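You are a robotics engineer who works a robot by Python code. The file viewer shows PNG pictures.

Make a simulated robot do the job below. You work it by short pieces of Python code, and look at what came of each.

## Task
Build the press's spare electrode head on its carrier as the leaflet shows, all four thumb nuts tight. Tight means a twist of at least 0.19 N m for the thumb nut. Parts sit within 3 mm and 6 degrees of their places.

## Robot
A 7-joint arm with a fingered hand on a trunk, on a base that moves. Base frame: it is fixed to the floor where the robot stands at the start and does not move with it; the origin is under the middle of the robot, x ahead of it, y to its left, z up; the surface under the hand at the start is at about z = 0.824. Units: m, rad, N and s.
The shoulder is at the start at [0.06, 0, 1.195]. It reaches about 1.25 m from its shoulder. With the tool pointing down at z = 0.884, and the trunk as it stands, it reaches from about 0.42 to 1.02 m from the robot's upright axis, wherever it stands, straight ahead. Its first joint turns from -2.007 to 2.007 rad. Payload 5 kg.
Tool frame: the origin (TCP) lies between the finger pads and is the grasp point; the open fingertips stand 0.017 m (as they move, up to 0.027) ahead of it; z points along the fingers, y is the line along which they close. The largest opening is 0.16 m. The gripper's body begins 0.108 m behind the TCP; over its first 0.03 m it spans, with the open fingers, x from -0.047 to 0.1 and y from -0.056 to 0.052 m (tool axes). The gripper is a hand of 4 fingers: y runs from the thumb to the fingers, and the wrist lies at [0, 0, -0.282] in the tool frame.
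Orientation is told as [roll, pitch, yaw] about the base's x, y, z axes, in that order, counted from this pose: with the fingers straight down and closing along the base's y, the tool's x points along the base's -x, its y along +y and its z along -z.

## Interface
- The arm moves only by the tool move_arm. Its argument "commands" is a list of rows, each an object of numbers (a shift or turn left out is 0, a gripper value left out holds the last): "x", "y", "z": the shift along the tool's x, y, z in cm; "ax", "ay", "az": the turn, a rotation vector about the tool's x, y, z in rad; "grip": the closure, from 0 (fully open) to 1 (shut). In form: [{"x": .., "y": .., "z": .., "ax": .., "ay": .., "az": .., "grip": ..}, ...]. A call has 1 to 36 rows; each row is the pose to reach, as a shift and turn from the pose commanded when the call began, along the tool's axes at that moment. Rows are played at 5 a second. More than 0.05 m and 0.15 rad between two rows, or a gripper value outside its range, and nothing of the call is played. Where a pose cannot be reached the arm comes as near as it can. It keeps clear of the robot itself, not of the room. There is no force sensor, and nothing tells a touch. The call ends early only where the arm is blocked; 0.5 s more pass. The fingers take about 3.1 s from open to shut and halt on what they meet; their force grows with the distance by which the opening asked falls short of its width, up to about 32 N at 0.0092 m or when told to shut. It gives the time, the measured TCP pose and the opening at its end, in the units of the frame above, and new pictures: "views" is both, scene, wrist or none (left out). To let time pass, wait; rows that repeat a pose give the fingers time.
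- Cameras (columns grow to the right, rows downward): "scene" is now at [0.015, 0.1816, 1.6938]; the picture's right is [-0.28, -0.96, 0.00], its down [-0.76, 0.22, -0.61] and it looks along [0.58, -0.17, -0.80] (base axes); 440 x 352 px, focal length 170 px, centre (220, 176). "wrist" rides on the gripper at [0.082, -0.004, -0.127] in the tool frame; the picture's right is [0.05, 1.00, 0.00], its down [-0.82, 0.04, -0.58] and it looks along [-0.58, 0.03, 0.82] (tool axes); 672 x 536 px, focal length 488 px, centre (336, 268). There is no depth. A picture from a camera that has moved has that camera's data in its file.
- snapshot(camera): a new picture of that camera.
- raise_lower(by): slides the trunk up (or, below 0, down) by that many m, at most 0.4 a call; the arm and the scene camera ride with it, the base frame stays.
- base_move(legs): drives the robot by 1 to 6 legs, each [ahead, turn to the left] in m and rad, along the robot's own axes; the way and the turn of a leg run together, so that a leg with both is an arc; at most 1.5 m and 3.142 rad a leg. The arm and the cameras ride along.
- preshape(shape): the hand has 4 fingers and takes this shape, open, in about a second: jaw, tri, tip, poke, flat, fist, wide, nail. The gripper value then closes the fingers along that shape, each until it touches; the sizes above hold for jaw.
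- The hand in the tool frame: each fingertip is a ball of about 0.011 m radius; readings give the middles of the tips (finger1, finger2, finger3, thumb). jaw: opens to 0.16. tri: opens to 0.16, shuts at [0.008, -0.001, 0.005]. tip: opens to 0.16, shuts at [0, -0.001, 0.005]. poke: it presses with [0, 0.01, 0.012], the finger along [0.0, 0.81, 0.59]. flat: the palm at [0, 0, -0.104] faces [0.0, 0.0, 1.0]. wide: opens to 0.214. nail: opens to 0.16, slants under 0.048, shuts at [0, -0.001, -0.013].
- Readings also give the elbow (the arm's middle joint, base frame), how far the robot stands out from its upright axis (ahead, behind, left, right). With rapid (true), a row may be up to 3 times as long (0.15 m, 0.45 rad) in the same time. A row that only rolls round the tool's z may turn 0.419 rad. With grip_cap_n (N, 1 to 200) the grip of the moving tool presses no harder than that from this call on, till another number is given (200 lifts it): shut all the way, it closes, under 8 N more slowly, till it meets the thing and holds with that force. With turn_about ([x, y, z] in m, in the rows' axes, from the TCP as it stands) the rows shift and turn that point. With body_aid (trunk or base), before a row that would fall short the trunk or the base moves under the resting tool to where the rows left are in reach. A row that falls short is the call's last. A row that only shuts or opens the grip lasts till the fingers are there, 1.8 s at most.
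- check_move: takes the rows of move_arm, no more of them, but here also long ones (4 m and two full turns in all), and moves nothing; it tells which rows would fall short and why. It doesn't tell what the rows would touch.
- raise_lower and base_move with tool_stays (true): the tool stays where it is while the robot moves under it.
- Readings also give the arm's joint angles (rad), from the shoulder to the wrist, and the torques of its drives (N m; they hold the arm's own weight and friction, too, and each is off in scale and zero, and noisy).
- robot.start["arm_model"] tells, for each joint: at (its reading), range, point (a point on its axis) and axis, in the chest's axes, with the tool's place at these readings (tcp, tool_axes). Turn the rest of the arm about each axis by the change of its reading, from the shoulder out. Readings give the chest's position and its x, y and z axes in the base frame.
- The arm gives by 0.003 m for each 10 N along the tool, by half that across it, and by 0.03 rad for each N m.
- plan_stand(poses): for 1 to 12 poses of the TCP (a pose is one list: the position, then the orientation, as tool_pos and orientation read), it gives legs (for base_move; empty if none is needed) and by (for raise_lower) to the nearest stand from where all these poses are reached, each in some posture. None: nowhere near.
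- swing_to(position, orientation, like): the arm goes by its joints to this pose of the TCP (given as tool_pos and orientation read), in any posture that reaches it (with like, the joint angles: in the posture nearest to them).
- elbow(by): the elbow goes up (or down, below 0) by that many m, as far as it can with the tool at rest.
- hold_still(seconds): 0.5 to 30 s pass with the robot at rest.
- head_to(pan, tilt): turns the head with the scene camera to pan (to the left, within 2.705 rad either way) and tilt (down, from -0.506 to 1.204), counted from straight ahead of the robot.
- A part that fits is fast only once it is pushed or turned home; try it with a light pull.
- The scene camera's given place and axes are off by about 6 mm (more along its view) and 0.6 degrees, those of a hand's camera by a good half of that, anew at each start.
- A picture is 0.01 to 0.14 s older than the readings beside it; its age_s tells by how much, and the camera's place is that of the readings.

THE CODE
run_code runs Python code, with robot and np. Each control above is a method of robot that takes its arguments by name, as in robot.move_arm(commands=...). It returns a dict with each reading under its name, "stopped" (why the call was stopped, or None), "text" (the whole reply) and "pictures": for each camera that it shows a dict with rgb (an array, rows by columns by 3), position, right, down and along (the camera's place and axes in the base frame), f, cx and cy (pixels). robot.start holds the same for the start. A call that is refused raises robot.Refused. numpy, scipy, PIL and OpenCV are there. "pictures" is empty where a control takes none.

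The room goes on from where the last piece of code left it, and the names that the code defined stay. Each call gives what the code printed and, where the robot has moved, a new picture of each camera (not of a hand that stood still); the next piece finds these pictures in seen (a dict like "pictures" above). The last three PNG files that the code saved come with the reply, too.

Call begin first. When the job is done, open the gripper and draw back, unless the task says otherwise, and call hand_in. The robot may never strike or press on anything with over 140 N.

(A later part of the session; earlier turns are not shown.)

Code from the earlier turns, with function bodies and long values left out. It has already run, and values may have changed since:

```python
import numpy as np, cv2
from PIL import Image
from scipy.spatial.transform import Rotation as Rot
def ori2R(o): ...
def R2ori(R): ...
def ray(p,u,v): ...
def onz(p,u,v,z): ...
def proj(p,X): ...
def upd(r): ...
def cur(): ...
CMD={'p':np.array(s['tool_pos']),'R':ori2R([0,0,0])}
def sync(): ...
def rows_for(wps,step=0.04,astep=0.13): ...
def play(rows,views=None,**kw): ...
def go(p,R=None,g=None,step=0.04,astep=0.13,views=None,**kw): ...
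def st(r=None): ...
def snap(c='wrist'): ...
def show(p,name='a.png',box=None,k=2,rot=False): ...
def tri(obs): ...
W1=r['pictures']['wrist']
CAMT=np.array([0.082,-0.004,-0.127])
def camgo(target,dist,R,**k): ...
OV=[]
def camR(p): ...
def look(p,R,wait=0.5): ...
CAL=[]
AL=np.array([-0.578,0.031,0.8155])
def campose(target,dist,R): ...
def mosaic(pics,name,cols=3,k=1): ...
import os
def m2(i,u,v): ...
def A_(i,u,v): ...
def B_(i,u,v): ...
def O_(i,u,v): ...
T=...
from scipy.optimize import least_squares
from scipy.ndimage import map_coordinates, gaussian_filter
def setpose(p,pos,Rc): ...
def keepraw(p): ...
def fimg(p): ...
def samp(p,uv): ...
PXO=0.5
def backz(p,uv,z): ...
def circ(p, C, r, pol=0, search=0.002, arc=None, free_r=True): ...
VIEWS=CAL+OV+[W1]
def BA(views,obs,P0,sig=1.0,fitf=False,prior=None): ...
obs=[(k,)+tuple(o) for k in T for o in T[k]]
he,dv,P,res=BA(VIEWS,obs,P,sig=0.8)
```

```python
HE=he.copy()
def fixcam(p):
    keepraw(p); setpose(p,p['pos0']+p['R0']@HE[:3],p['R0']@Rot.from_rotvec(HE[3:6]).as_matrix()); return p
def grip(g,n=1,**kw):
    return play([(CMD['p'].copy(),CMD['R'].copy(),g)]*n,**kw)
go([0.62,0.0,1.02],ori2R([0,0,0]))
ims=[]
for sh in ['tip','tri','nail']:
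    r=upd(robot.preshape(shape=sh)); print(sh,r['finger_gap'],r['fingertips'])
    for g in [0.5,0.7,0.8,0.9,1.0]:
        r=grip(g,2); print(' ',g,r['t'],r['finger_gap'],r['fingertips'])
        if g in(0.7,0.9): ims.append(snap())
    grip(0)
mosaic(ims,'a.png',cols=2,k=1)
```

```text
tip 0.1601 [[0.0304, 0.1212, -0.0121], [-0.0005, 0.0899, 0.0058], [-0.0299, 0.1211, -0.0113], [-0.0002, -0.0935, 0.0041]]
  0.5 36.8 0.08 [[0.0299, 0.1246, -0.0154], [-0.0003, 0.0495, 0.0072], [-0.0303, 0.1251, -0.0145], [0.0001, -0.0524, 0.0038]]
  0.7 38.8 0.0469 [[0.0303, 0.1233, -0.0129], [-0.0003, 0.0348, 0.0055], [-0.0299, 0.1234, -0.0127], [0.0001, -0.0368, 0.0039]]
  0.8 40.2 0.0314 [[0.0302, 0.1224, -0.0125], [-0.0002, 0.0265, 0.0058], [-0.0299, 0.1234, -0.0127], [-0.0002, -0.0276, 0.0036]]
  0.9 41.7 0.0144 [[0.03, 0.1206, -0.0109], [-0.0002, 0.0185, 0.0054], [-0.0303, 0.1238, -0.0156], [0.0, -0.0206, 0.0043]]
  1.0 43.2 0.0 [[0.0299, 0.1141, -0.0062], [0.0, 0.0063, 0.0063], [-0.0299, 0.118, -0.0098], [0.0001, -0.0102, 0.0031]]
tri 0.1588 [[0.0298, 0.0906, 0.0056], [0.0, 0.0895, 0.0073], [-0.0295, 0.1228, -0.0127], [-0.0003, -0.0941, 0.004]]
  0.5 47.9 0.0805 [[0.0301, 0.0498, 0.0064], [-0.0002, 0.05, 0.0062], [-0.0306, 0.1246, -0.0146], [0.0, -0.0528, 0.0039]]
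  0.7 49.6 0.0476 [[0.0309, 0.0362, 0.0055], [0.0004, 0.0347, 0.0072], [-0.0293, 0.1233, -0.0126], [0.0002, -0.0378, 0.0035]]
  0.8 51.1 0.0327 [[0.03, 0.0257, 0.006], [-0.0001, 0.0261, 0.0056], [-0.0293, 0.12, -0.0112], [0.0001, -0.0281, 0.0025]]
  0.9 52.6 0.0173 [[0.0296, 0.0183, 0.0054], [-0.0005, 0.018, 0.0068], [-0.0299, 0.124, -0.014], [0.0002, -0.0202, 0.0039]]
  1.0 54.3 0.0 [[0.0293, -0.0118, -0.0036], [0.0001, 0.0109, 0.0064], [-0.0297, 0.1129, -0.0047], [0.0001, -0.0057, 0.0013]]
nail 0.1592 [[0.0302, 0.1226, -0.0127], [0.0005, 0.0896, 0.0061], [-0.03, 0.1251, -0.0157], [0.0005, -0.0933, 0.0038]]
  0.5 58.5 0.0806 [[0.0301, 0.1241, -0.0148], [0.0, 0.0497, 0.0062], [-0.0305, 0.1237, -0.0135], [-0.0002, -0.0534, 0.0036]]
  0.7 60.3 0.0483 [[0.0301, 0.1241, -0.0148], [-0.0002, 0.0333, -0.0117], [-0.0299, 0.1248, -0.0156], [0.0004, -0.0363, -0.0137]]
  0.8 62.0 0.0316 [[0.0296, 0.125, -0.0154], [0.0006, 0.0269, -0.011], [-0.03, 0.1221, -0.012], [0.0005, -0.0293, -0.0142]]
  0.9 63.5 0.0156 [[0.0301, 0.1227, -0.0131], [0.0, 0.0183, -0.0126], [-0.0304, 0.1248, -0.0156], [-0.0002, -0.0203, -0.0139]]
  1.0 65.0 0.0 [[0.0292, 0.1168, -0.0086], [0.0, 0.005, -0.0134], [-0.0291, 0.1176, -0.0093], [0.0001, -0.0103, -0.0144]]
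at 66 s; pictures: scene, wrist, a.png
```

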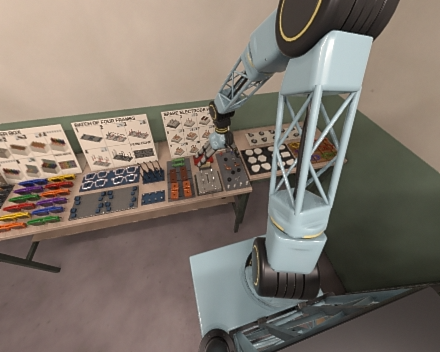

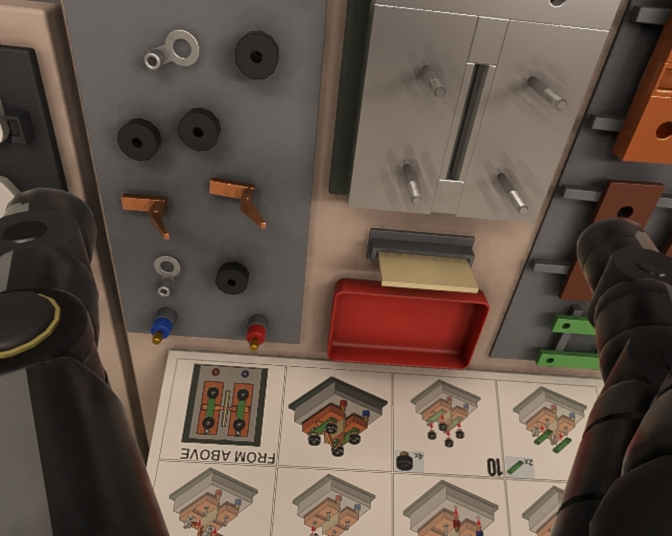

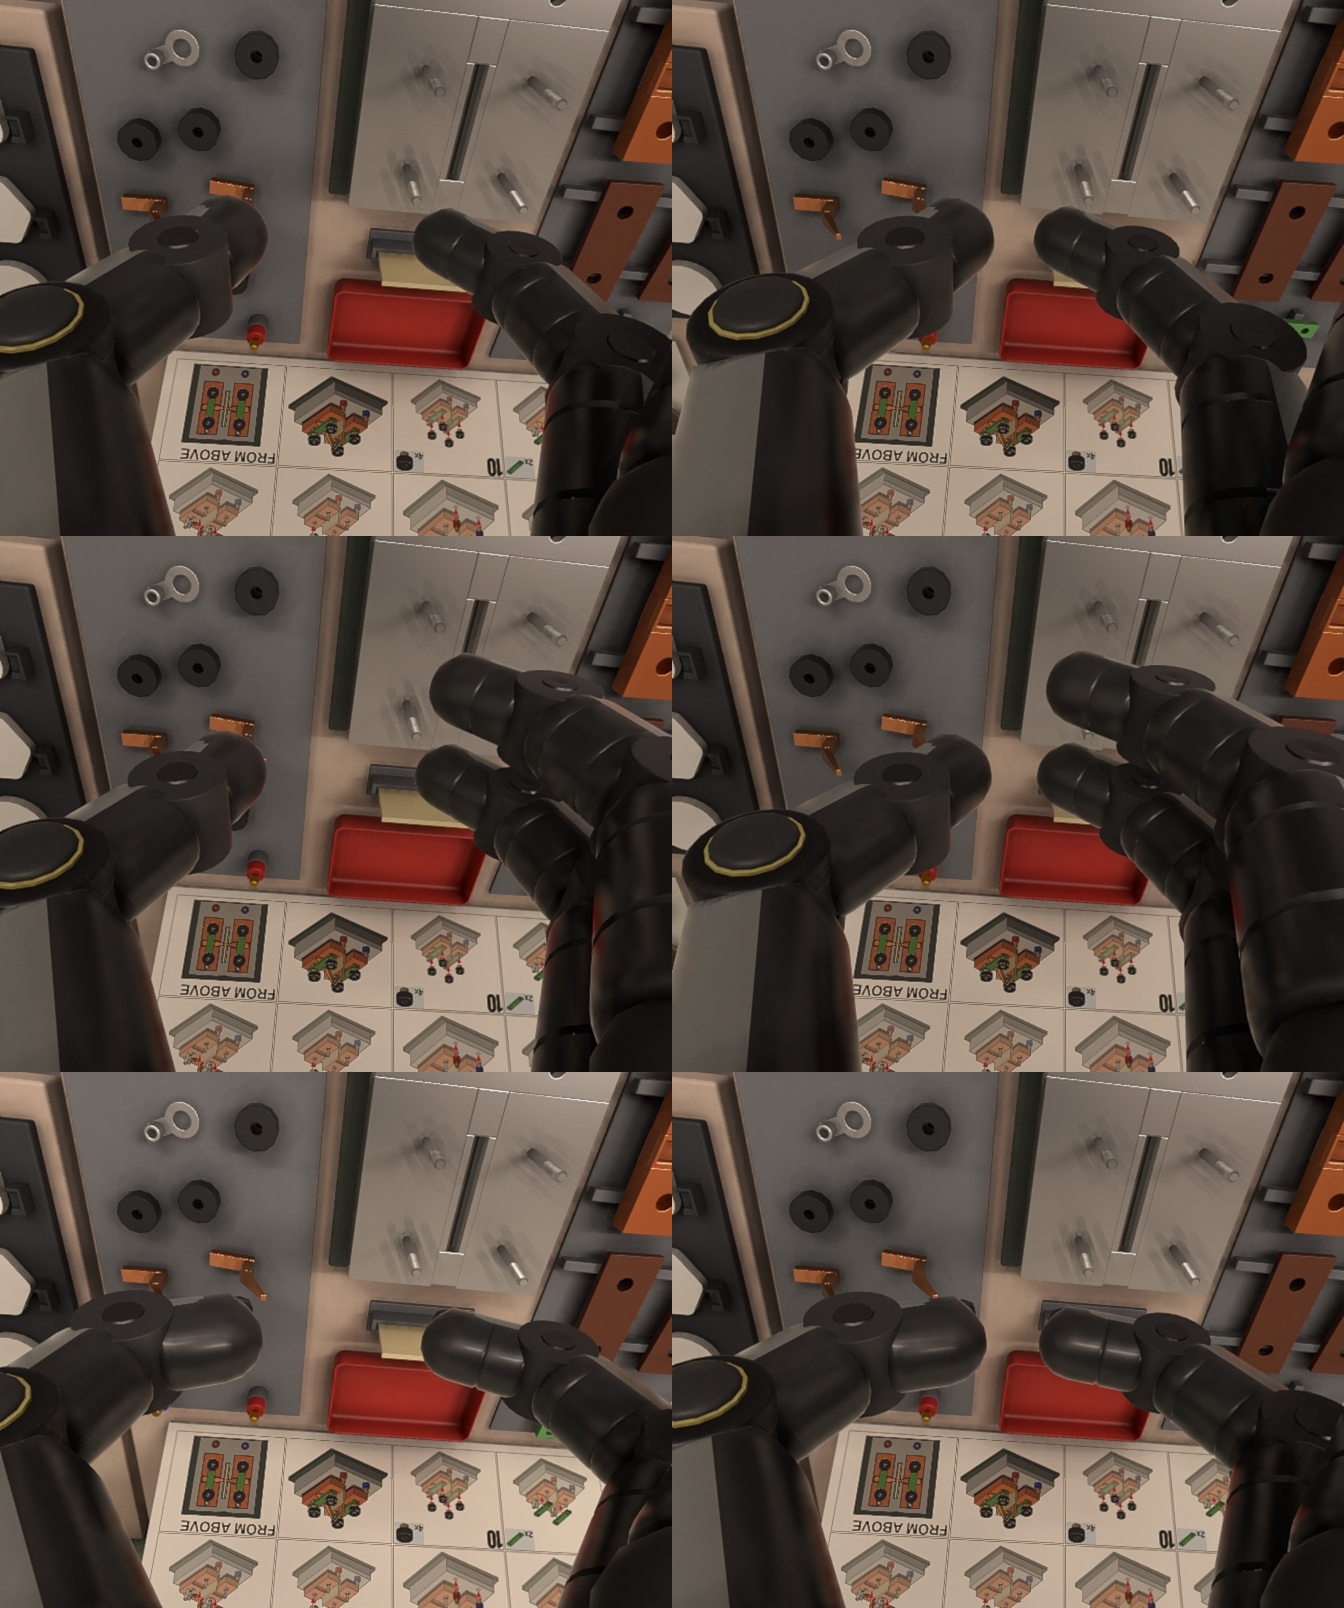

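```python
RTC0=Rot.from_matrix([p['tR'].T@p['R0'] for p in CAL]).mean().as_matrix()
PTC0=np.array([0.0822,-0.0035,-0.1278])
RTC=RTC0@Rot.from_rotvec(HE[3:6]).as_matrix(); PTC=PTC0+RTC0@HE[:3]
print(RTC.round(4),PTC)
def toolcam(rgb):
    p=dict(rgb=rgb,f=488.2,cx=336.,cy=268.); setpose(p,PTC,RTC); return p
def draw(p,polys,name=None,box=None,k=3,rot=False,pts=(),gamma=1.0):
    box=box or (0,0,672,536); box=[int(round(b)) for b in box]
    im=np.array(Image.fromarray(p['rgb']).crop(box).resize((int((box[2]-box[0])*k),int((box[3]-box[1])*k)),Image.BICUBIC))
    if gamma!=1: im=(255*(im/255.)**gamma).astype(np.uint8)
    for pl in polys:
        col=(0,255,0)
        if isinstance(pl,tuple): pl,col=pl
        uv=(proj(p,np.array(pl))-box[:2])*k-0.5
        cv2.polylines(im,[np.round(uv*16).astype(np.int32)],False,col,1,cv2.LINE_AA,4)
    for X in pts:
        uv=(proj(p,np.array(X))-box[:2])*k-0.5; cv2.drawMarker(im,(int(round(uv[0])),int(round(uv[1]))),(255,255,0),cv2.MARKER_CROSS,9,1)
    if rot: im=im[::-1,::-1]
    if name: Image.fromarray(im).save(name)
    return im
def sil(p,C,r):
    d=np.array(C)-p['position']; L=np.linalg.norm(d); d/=L; a=np.cross(d,[0,0,1.]); a/=np.linalg.norm(a); b=np.cross(d,a)
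    th=np.linspace(0,2*np.pi,50); rr=r*np.sqrt(1-(r/L)**2)
    return np.array(C)-d*r*r/L+rr*(np.outer(np.cos(th),a)+np.outer(np.sin(th),b))
def ring(C,r,n=40):
    th=np.linspace(0,2*np.pi,n); return np.array(C)+r*np.stack([np.cos(th),np.sin(th),0*th],1)
tc=toolcam(ims[1]['rgb'])
draw(tc,[sil(tc,[0,0.0185,0.0056],0.011),sil(tc,[0,-0.0206,0.004],0.013)],'a.png',box=(150,150,560,400),k=4,gamma=0.55)
tc=toolcam(ims[5]['rgb'])
draw(tc,[sil(tc,[0,0.0183,-0.0126],0.011),sil(tc,[0,-0.0203,-0.0139],0.013)],'b.png',box=(150,150,560,400),k=4,gamma=0.55)
def onx(p,u,v,x):
    d=ray(p,u,v); return p['position']+d*(x-p['position'][0])/d[0]
for n,(u,v,x) in dict(f_dip=(478,241,0.012),f_pip=(592,334,0.013),t_ip=(228,238,0.014),t_mcp=(88,307,0.016),f_dip7=(527,246,0.012),t_ip7=(178,238,0.014),t_mcp7=(30,315,0.016),f_pip7=(635,342,0.013),nf=(490,258,0.012),nt=(186,240,0.014)).items(): print(n,(onx(tc,u,v,x)*1000).round(0))
```

```text
[[ 0.0541 -0.8158 -0.5758]
 [ 0.9985  0.0422  0.0341]
 [-0.0036 -0.5768  0.8169]] [ 0.08368006 -0.00642877 -0.13104023]
f_dip [ 12.  38. -13.]
f_pip [ 13.  54. -52.]
t_ip [ 14. -31. -20.]
t_mcp [ 16. -54. -53.]
f_dip7 [ 12.  52. -15.]
t_ip7 [ 14. -44. -22.]
t_mcp7 [ 16. -64. -56.]
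f_pip7 [ 13.  63. -54.]
nf [ 12.  40. -22.]
nt [ 14. -42. -22.]
at 66 s; pictures: a.png, b.png
```

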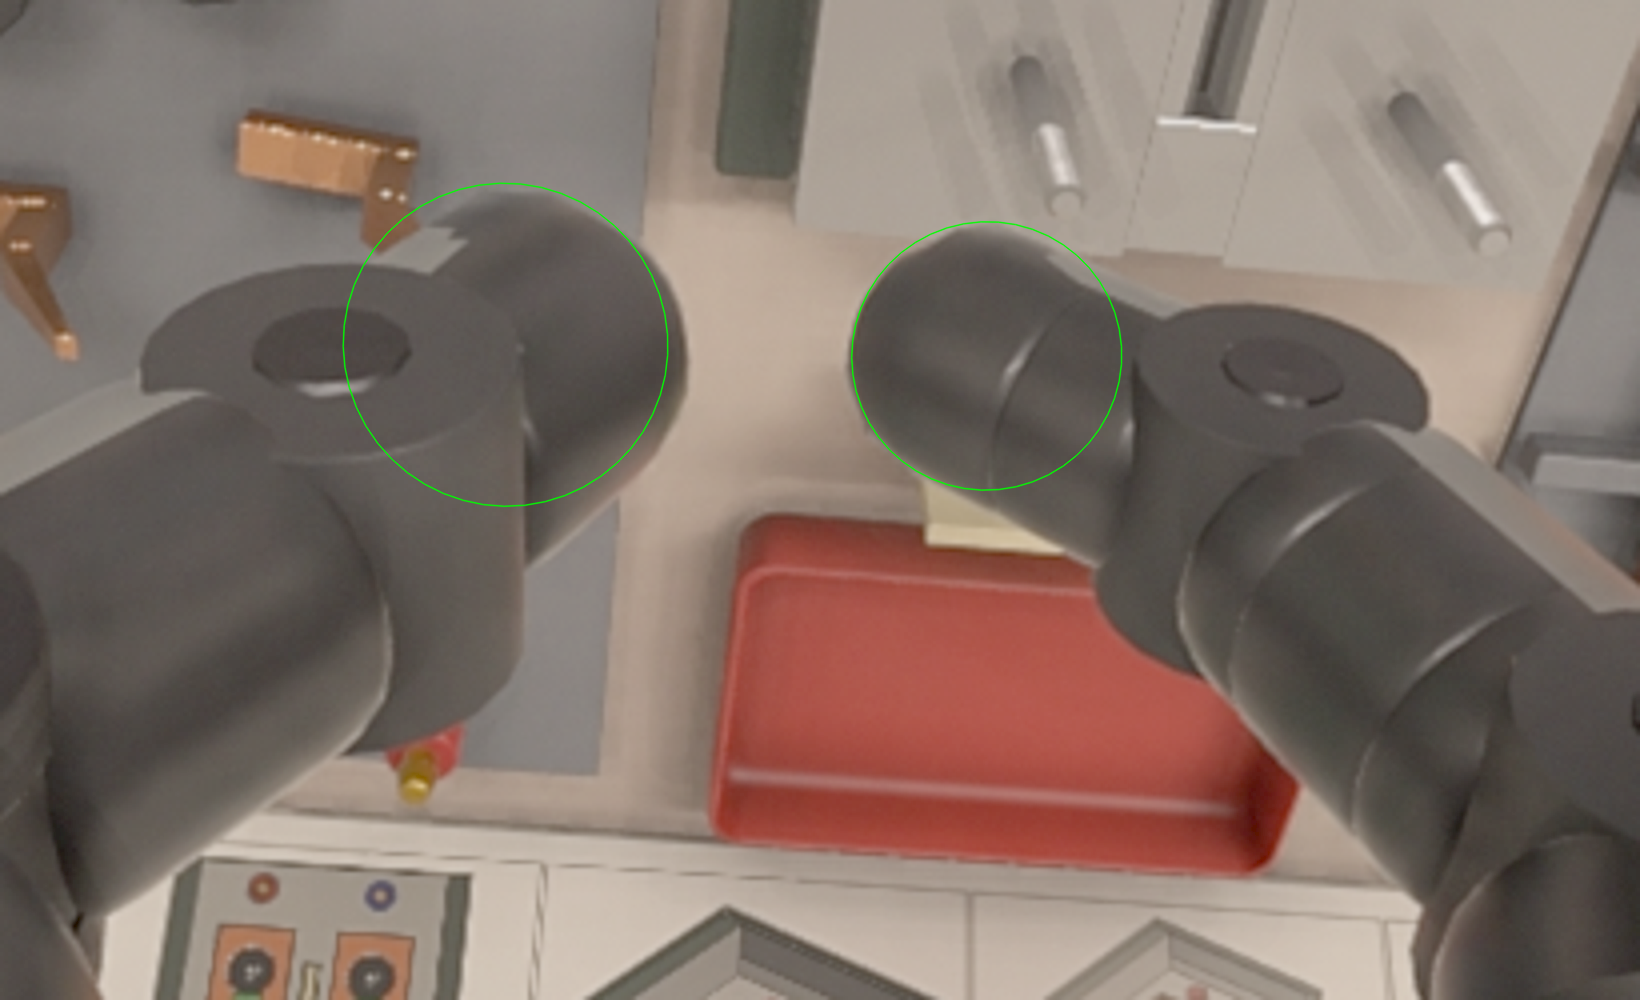

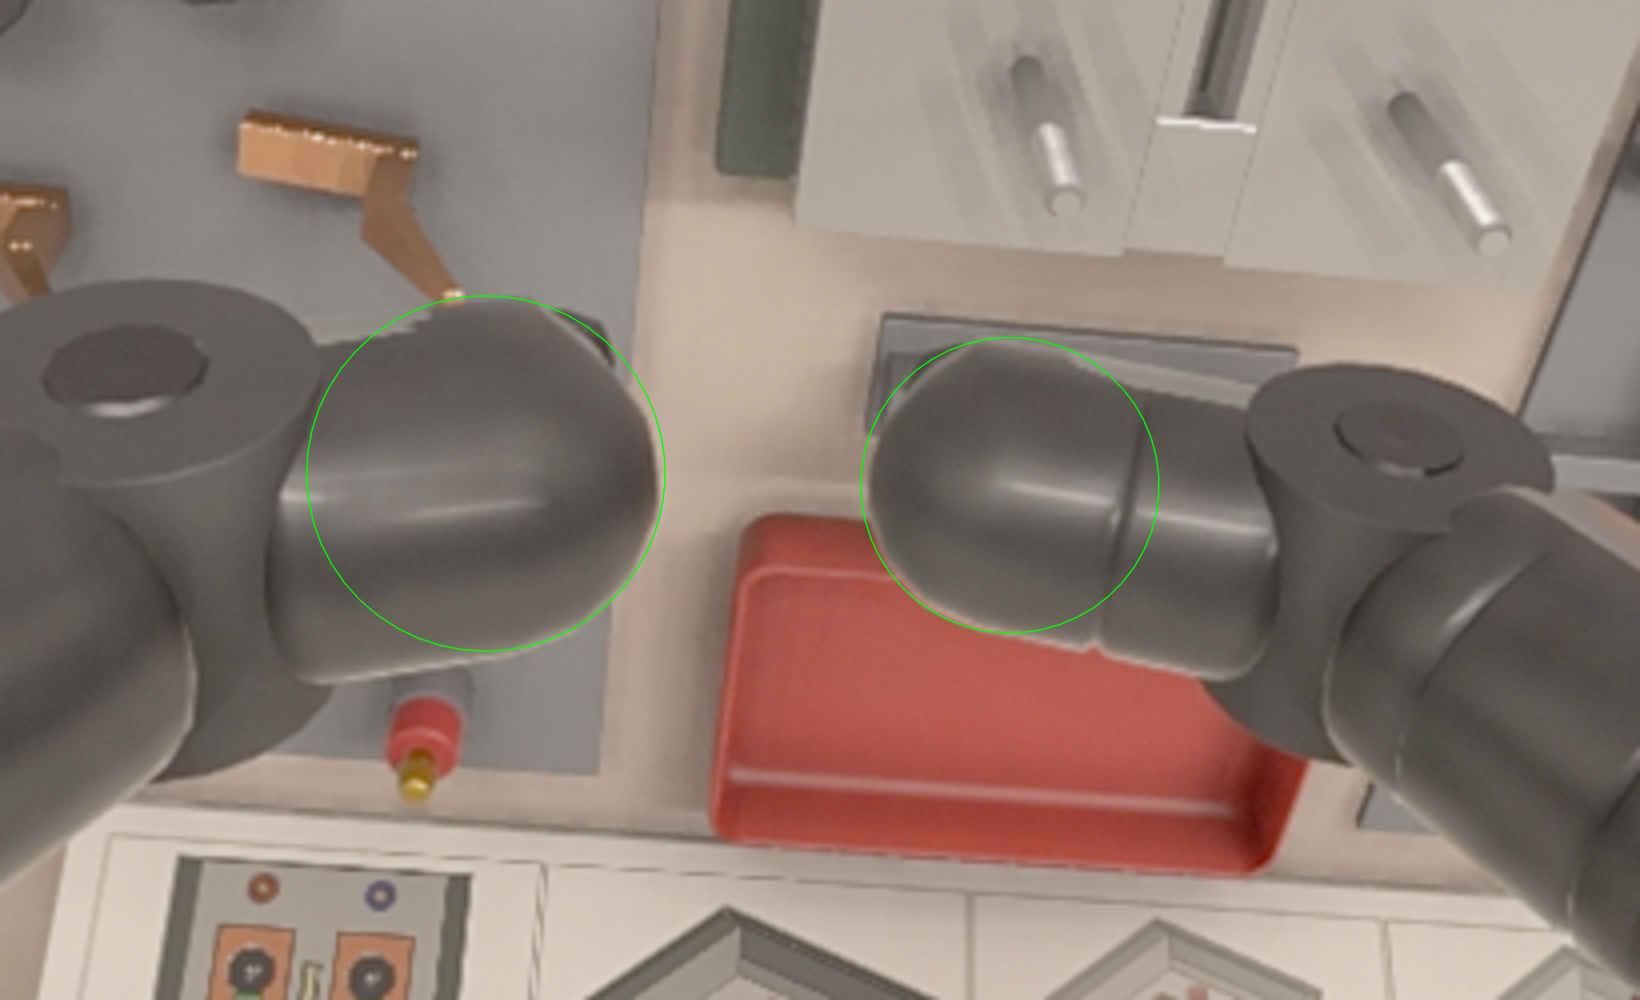

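```python
upd(robot.preshape(shape='tip'))
def lookat(tgt,o,z):
    R=ori2R(o); al=R@AL
    d=(z-tgt[2]+(R@CAMT)[2])/(-al[2])
    pic=look(campose(tgt,d,R),R); return fixcam(pic)
SV=[]
for tgt,o,z in [((0.60,-0.085,0.83),[0,0.5,0],0.94),((0.745,-0.09,0.83),[0,0.5,0],0.94),((0.62,-0.085,0.83),[0,-0.1,0],0.94),((0.77,-0.09,0.83),[0,-0.1,0],0.94),
                ((0.75,-0.09,0.83),[0,-0.2,-1.57],0.95),((0.60,-0.09,0.83),[0,-0.2,-1.57],0.95)]:
    SV.append(lookat(tgt,o,z)); print(CMD['p'].round(3))
mosaic(SV[:2],'a.png',cols=1,k=1.8);mosaic(SV[2:4],'b.png',cols=1,k=1.8);mosaic(SV[4:6],'c.png',cols=1,k=1.8)
```

```text
[ 0.581 -0.089  0.94 ]
[ 0.726 -0.094  0.94 ]
[ 0.516 -0.09   0.94 ]
[ 0.666 -0.095  0.94 ]
[0.744 0.047 0.95 ]
[0.594 0.047 0.95 ]
at 80 s; pictures: scene, wrist, a.png, b.png, c.png
```

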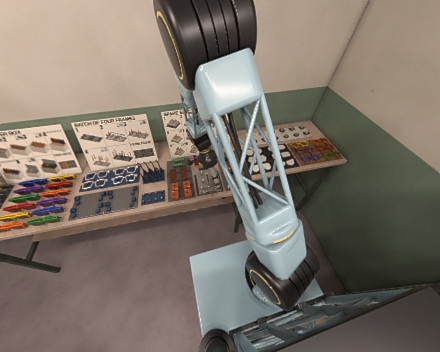

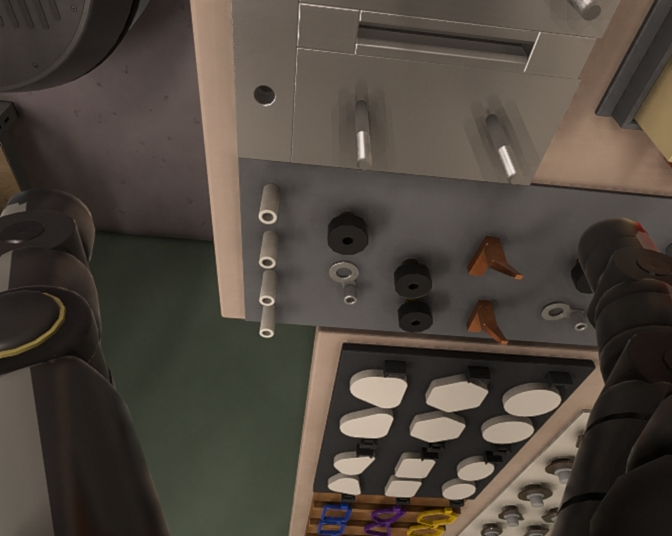

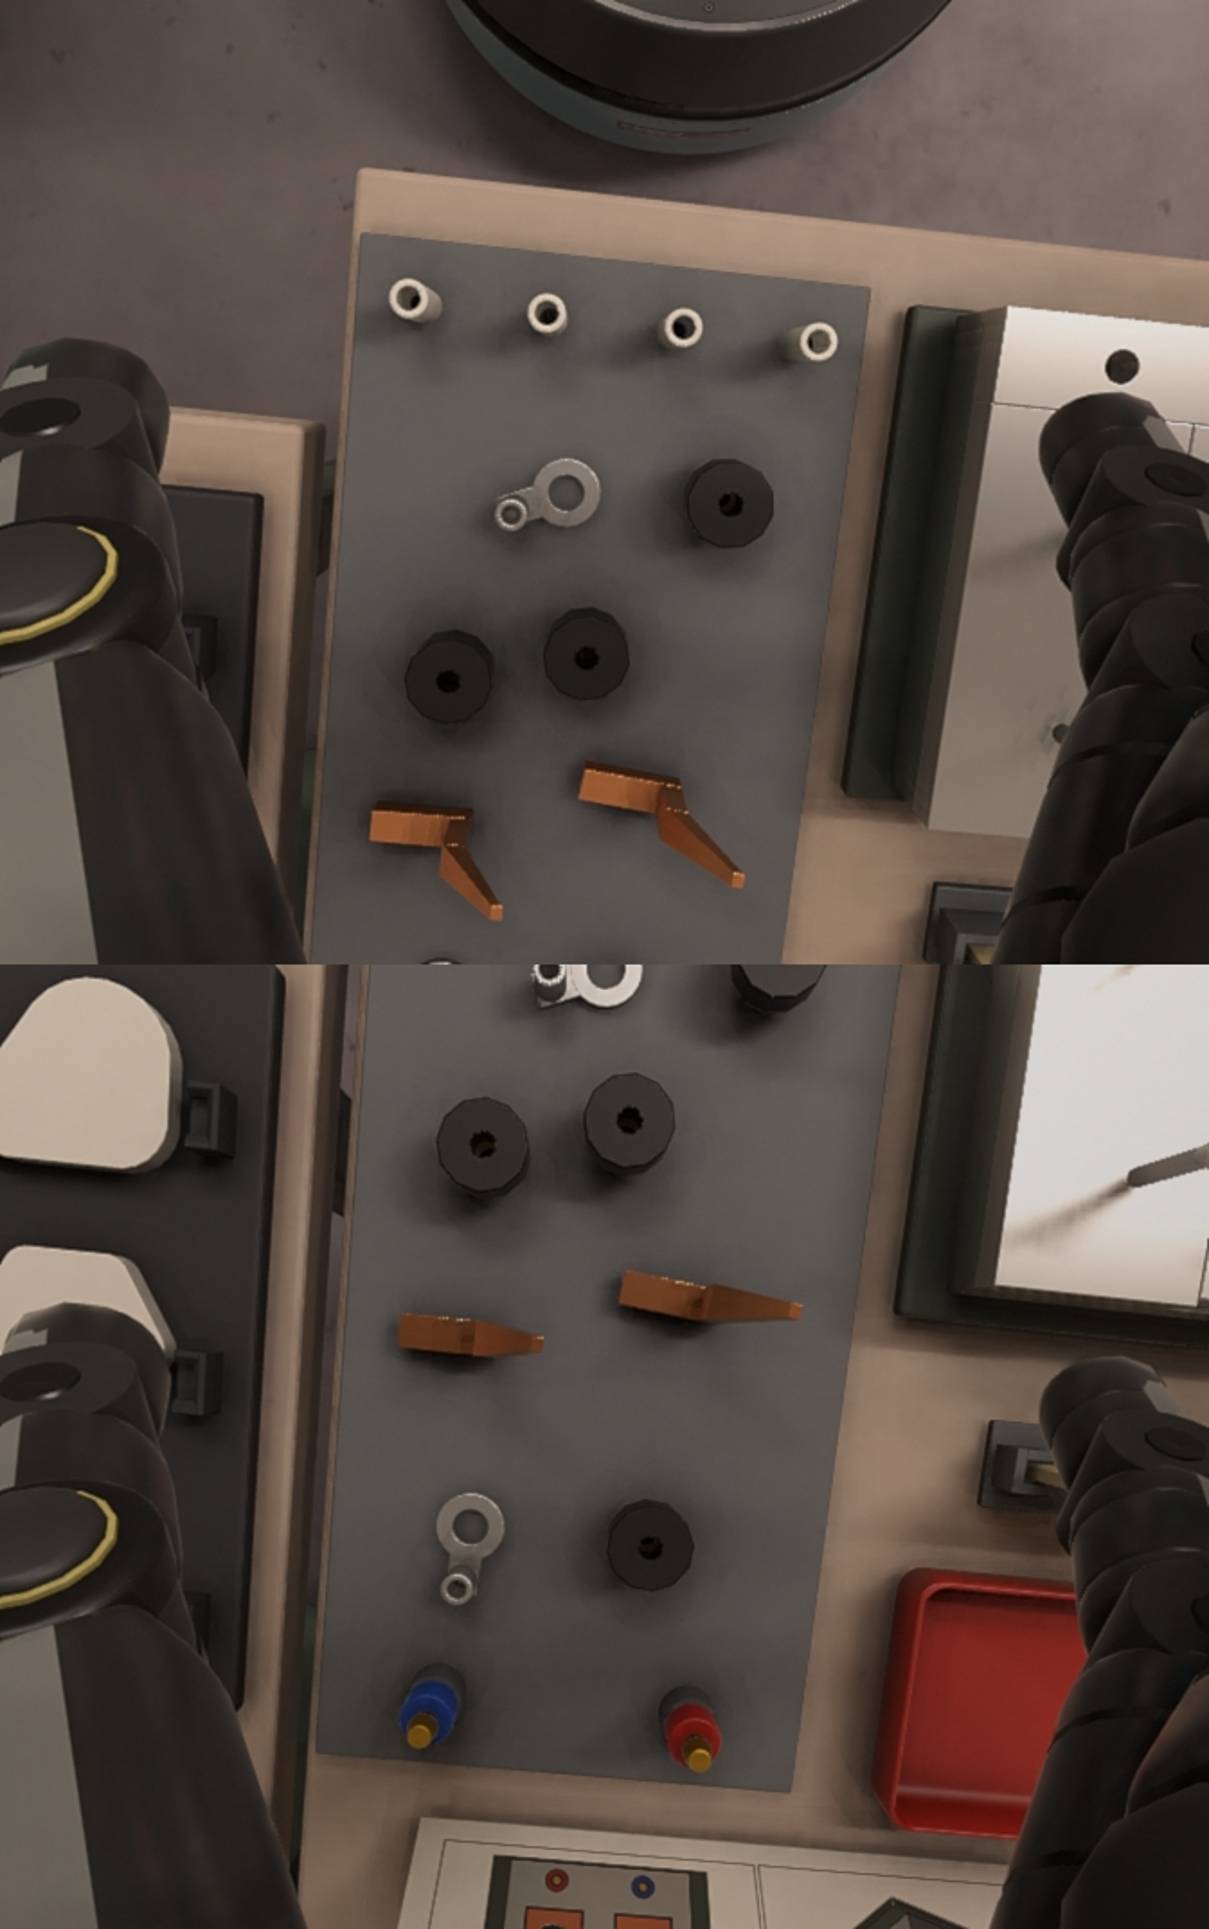

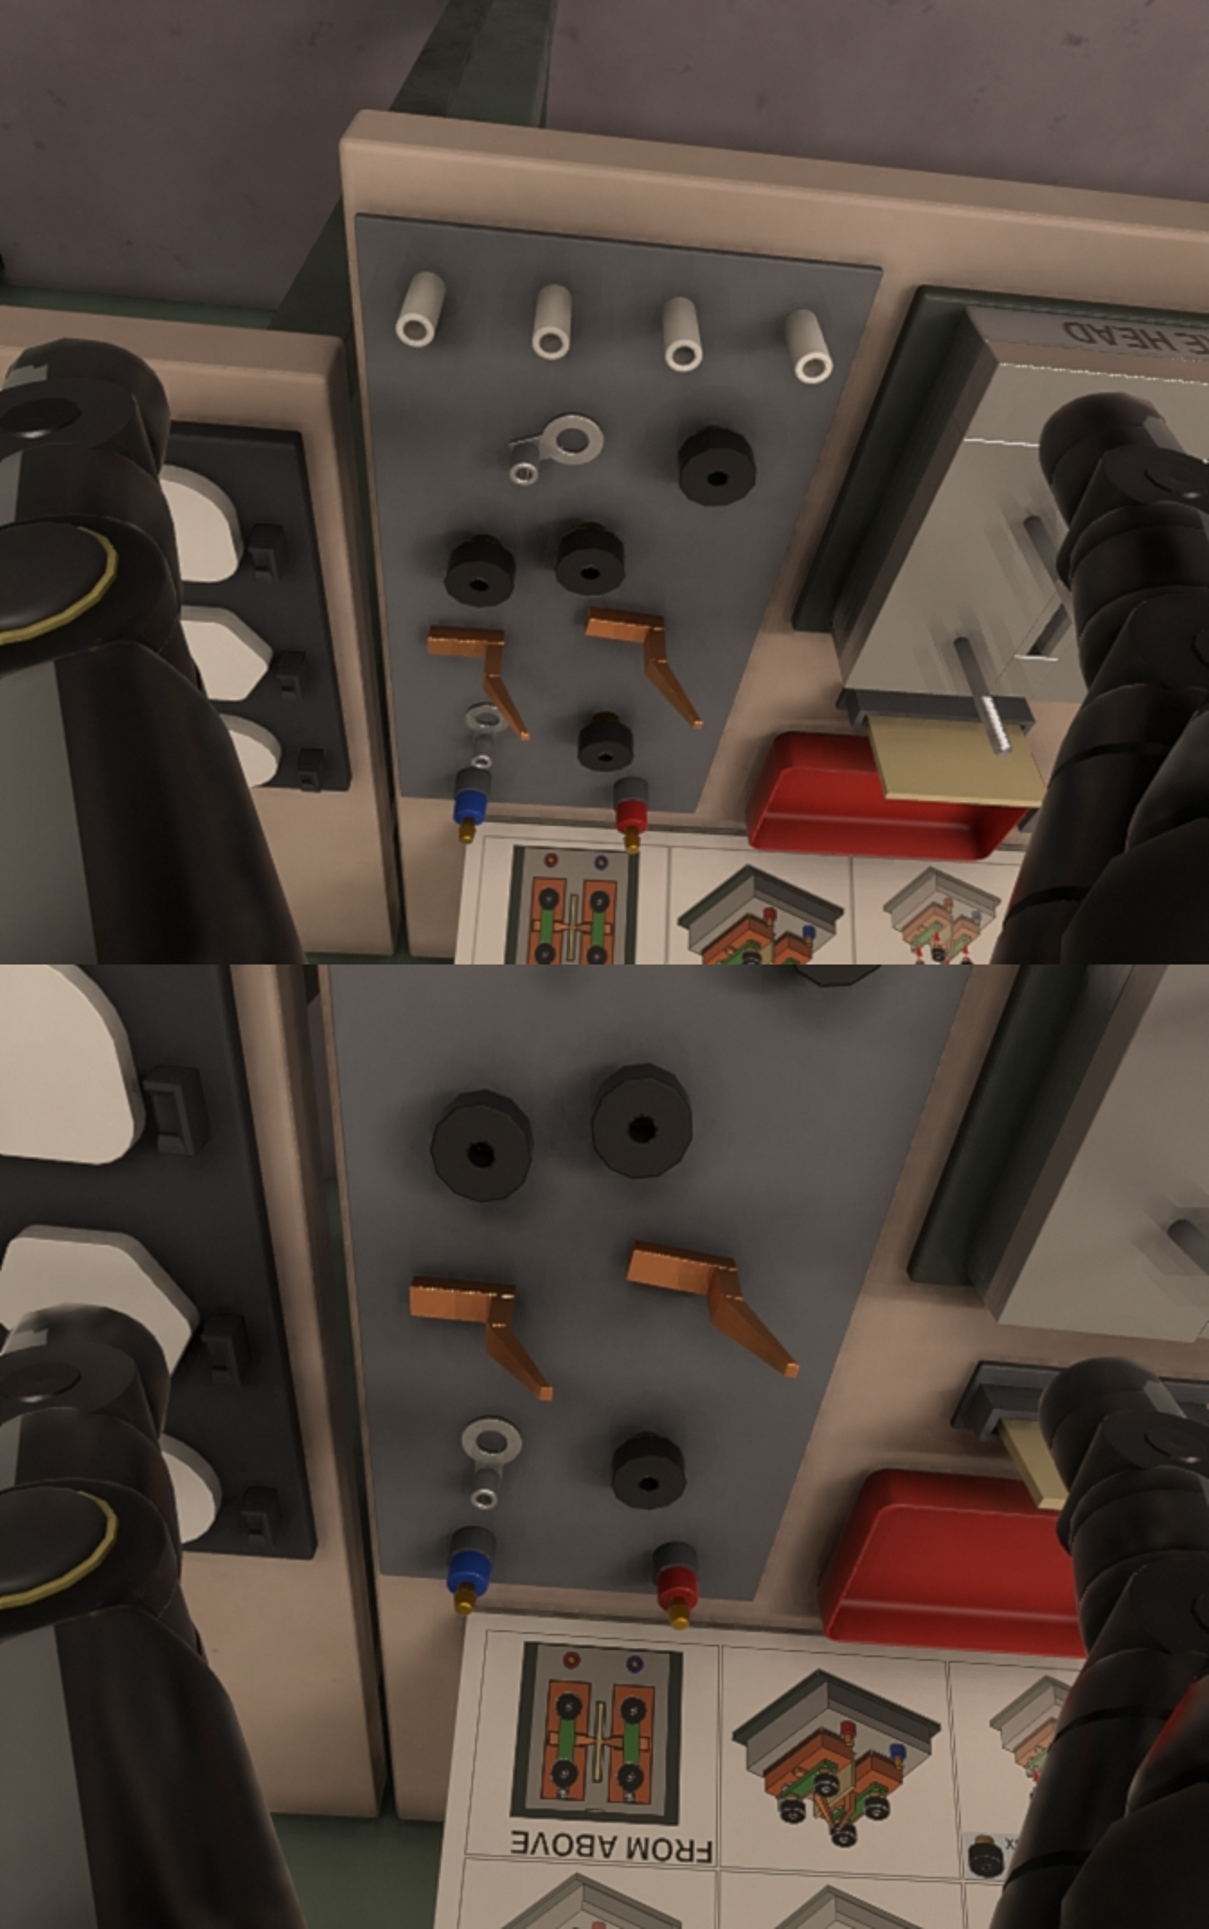

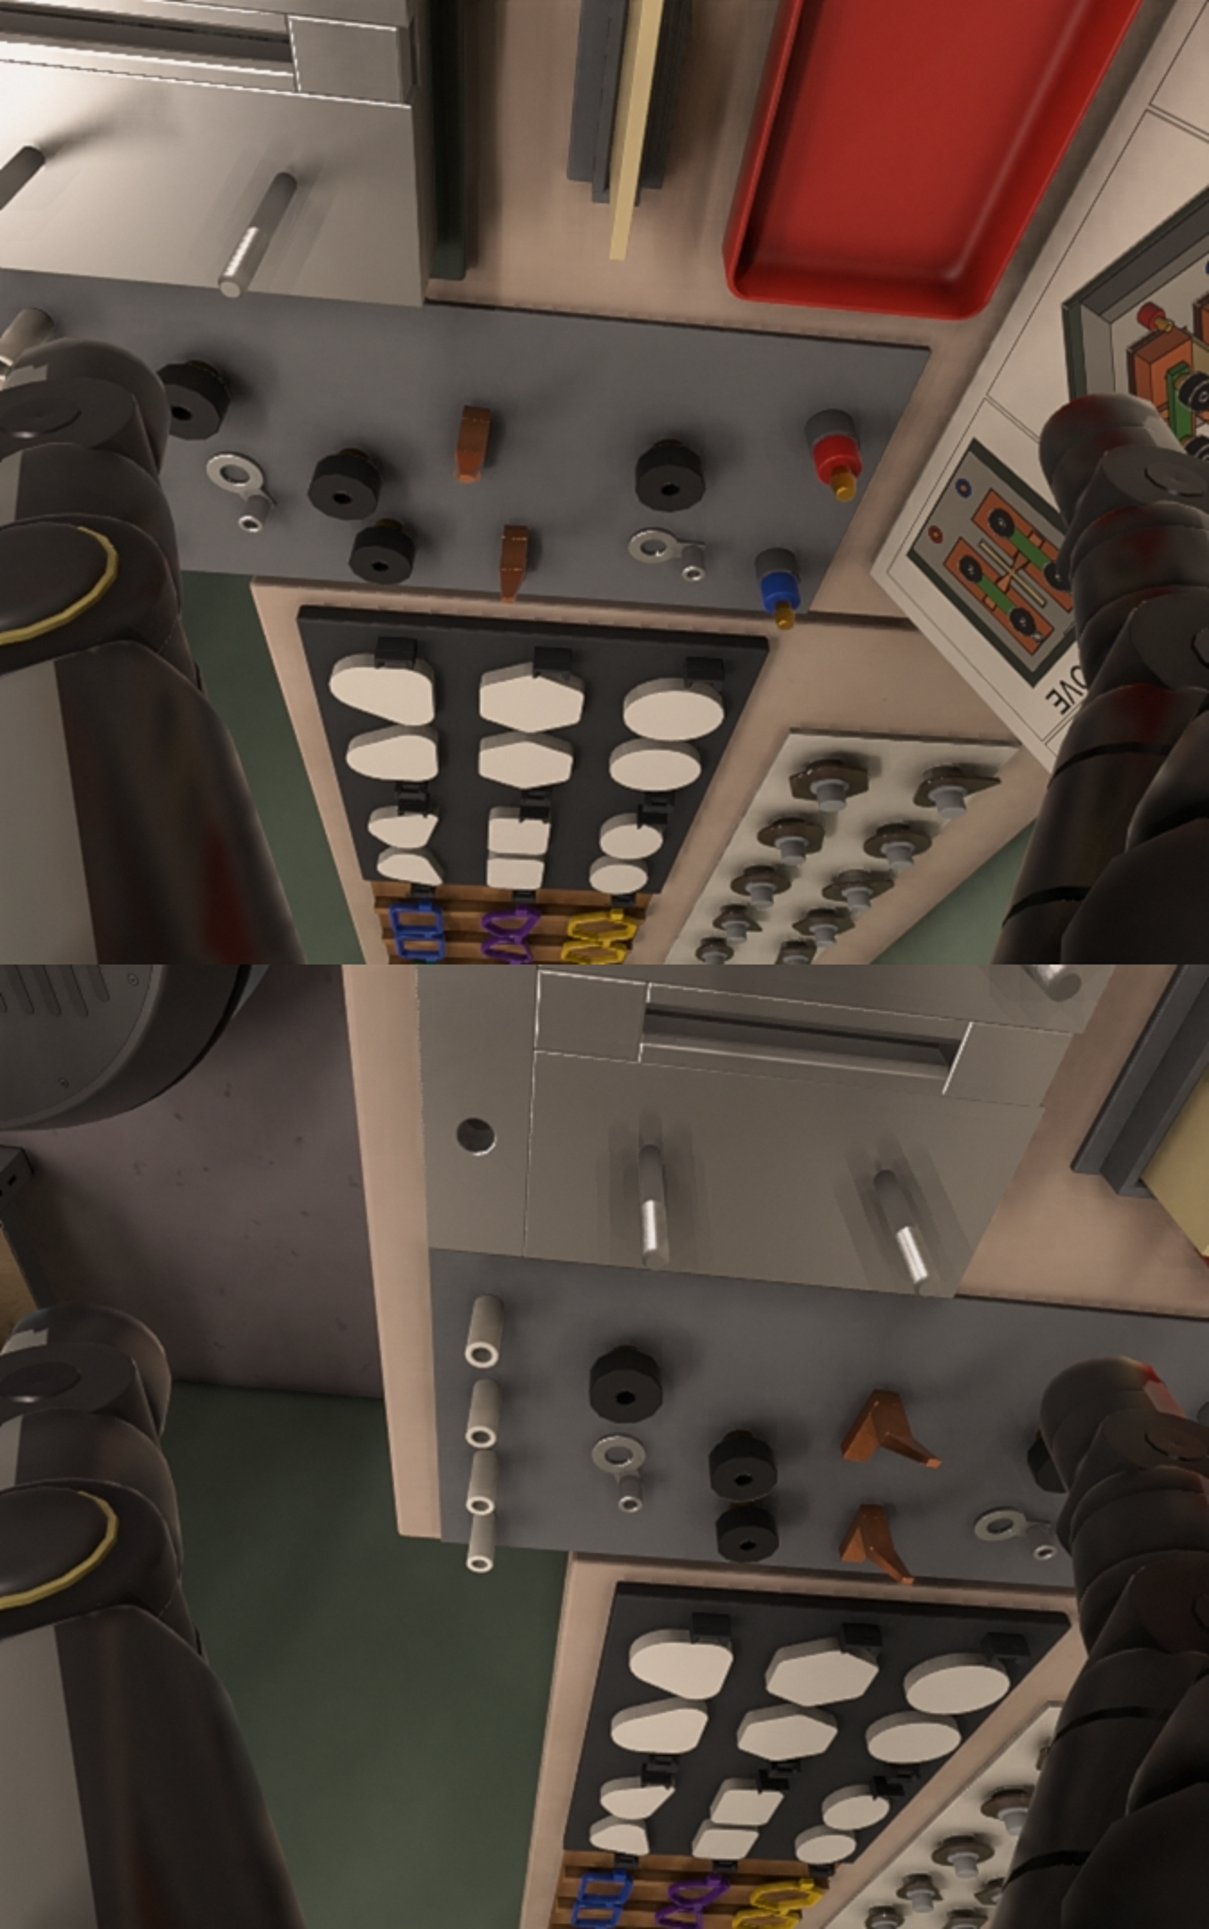

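```python
for tgt,o,z in [((0.625,0.08,0.86),[0,0.55,0],0.95),((0.63,0.08,0.87),[0,-0.25,0],0.95),((0.64,0.08,0.87),[0,-0.2,-1.57],0.95),
                ((0.62,0.23,0.84),[0,0.4,0],0.99),((0.77,0.22,0.83),[0,0.3,0],1.0),((0.62,0.22,0.83),[0,-0.2,0],0.99),((0.73,0.24,0.83),[0,-0.15,1.57],0.97),((0.74,0.075,0.84),[0,0.0,0.7],0.96)]:
    go(np.r_[CMD['p'][:2],max(z,CMD['p'][2])])
    SV.append(lookat(tgt,o,z)); print(CMD['p'].round(3))
mosaic(SV[6:8],'a.png',cols=1,k=1.8);mosaic([SV[8],SV[13]],'b.png',cols=1,k=1.8);mosaic(SV[9:13],'c.png',cols=2,k=1.45)
```

```text
[0.612 0.077 0.95 ]
[0.526 0.075 0.95 ]
[0.635 0.175 0.95 ]
[0.58  0.225 0.99 ]
[0.707 0.214 1.   ]
[0.44  0.212 0.99 ]
[0.737 0.096 0.97 ]
[0.672 0.011 0.96 ]
at 107 s; pictures: scene, wrist, a.png, b.png, c.png
```

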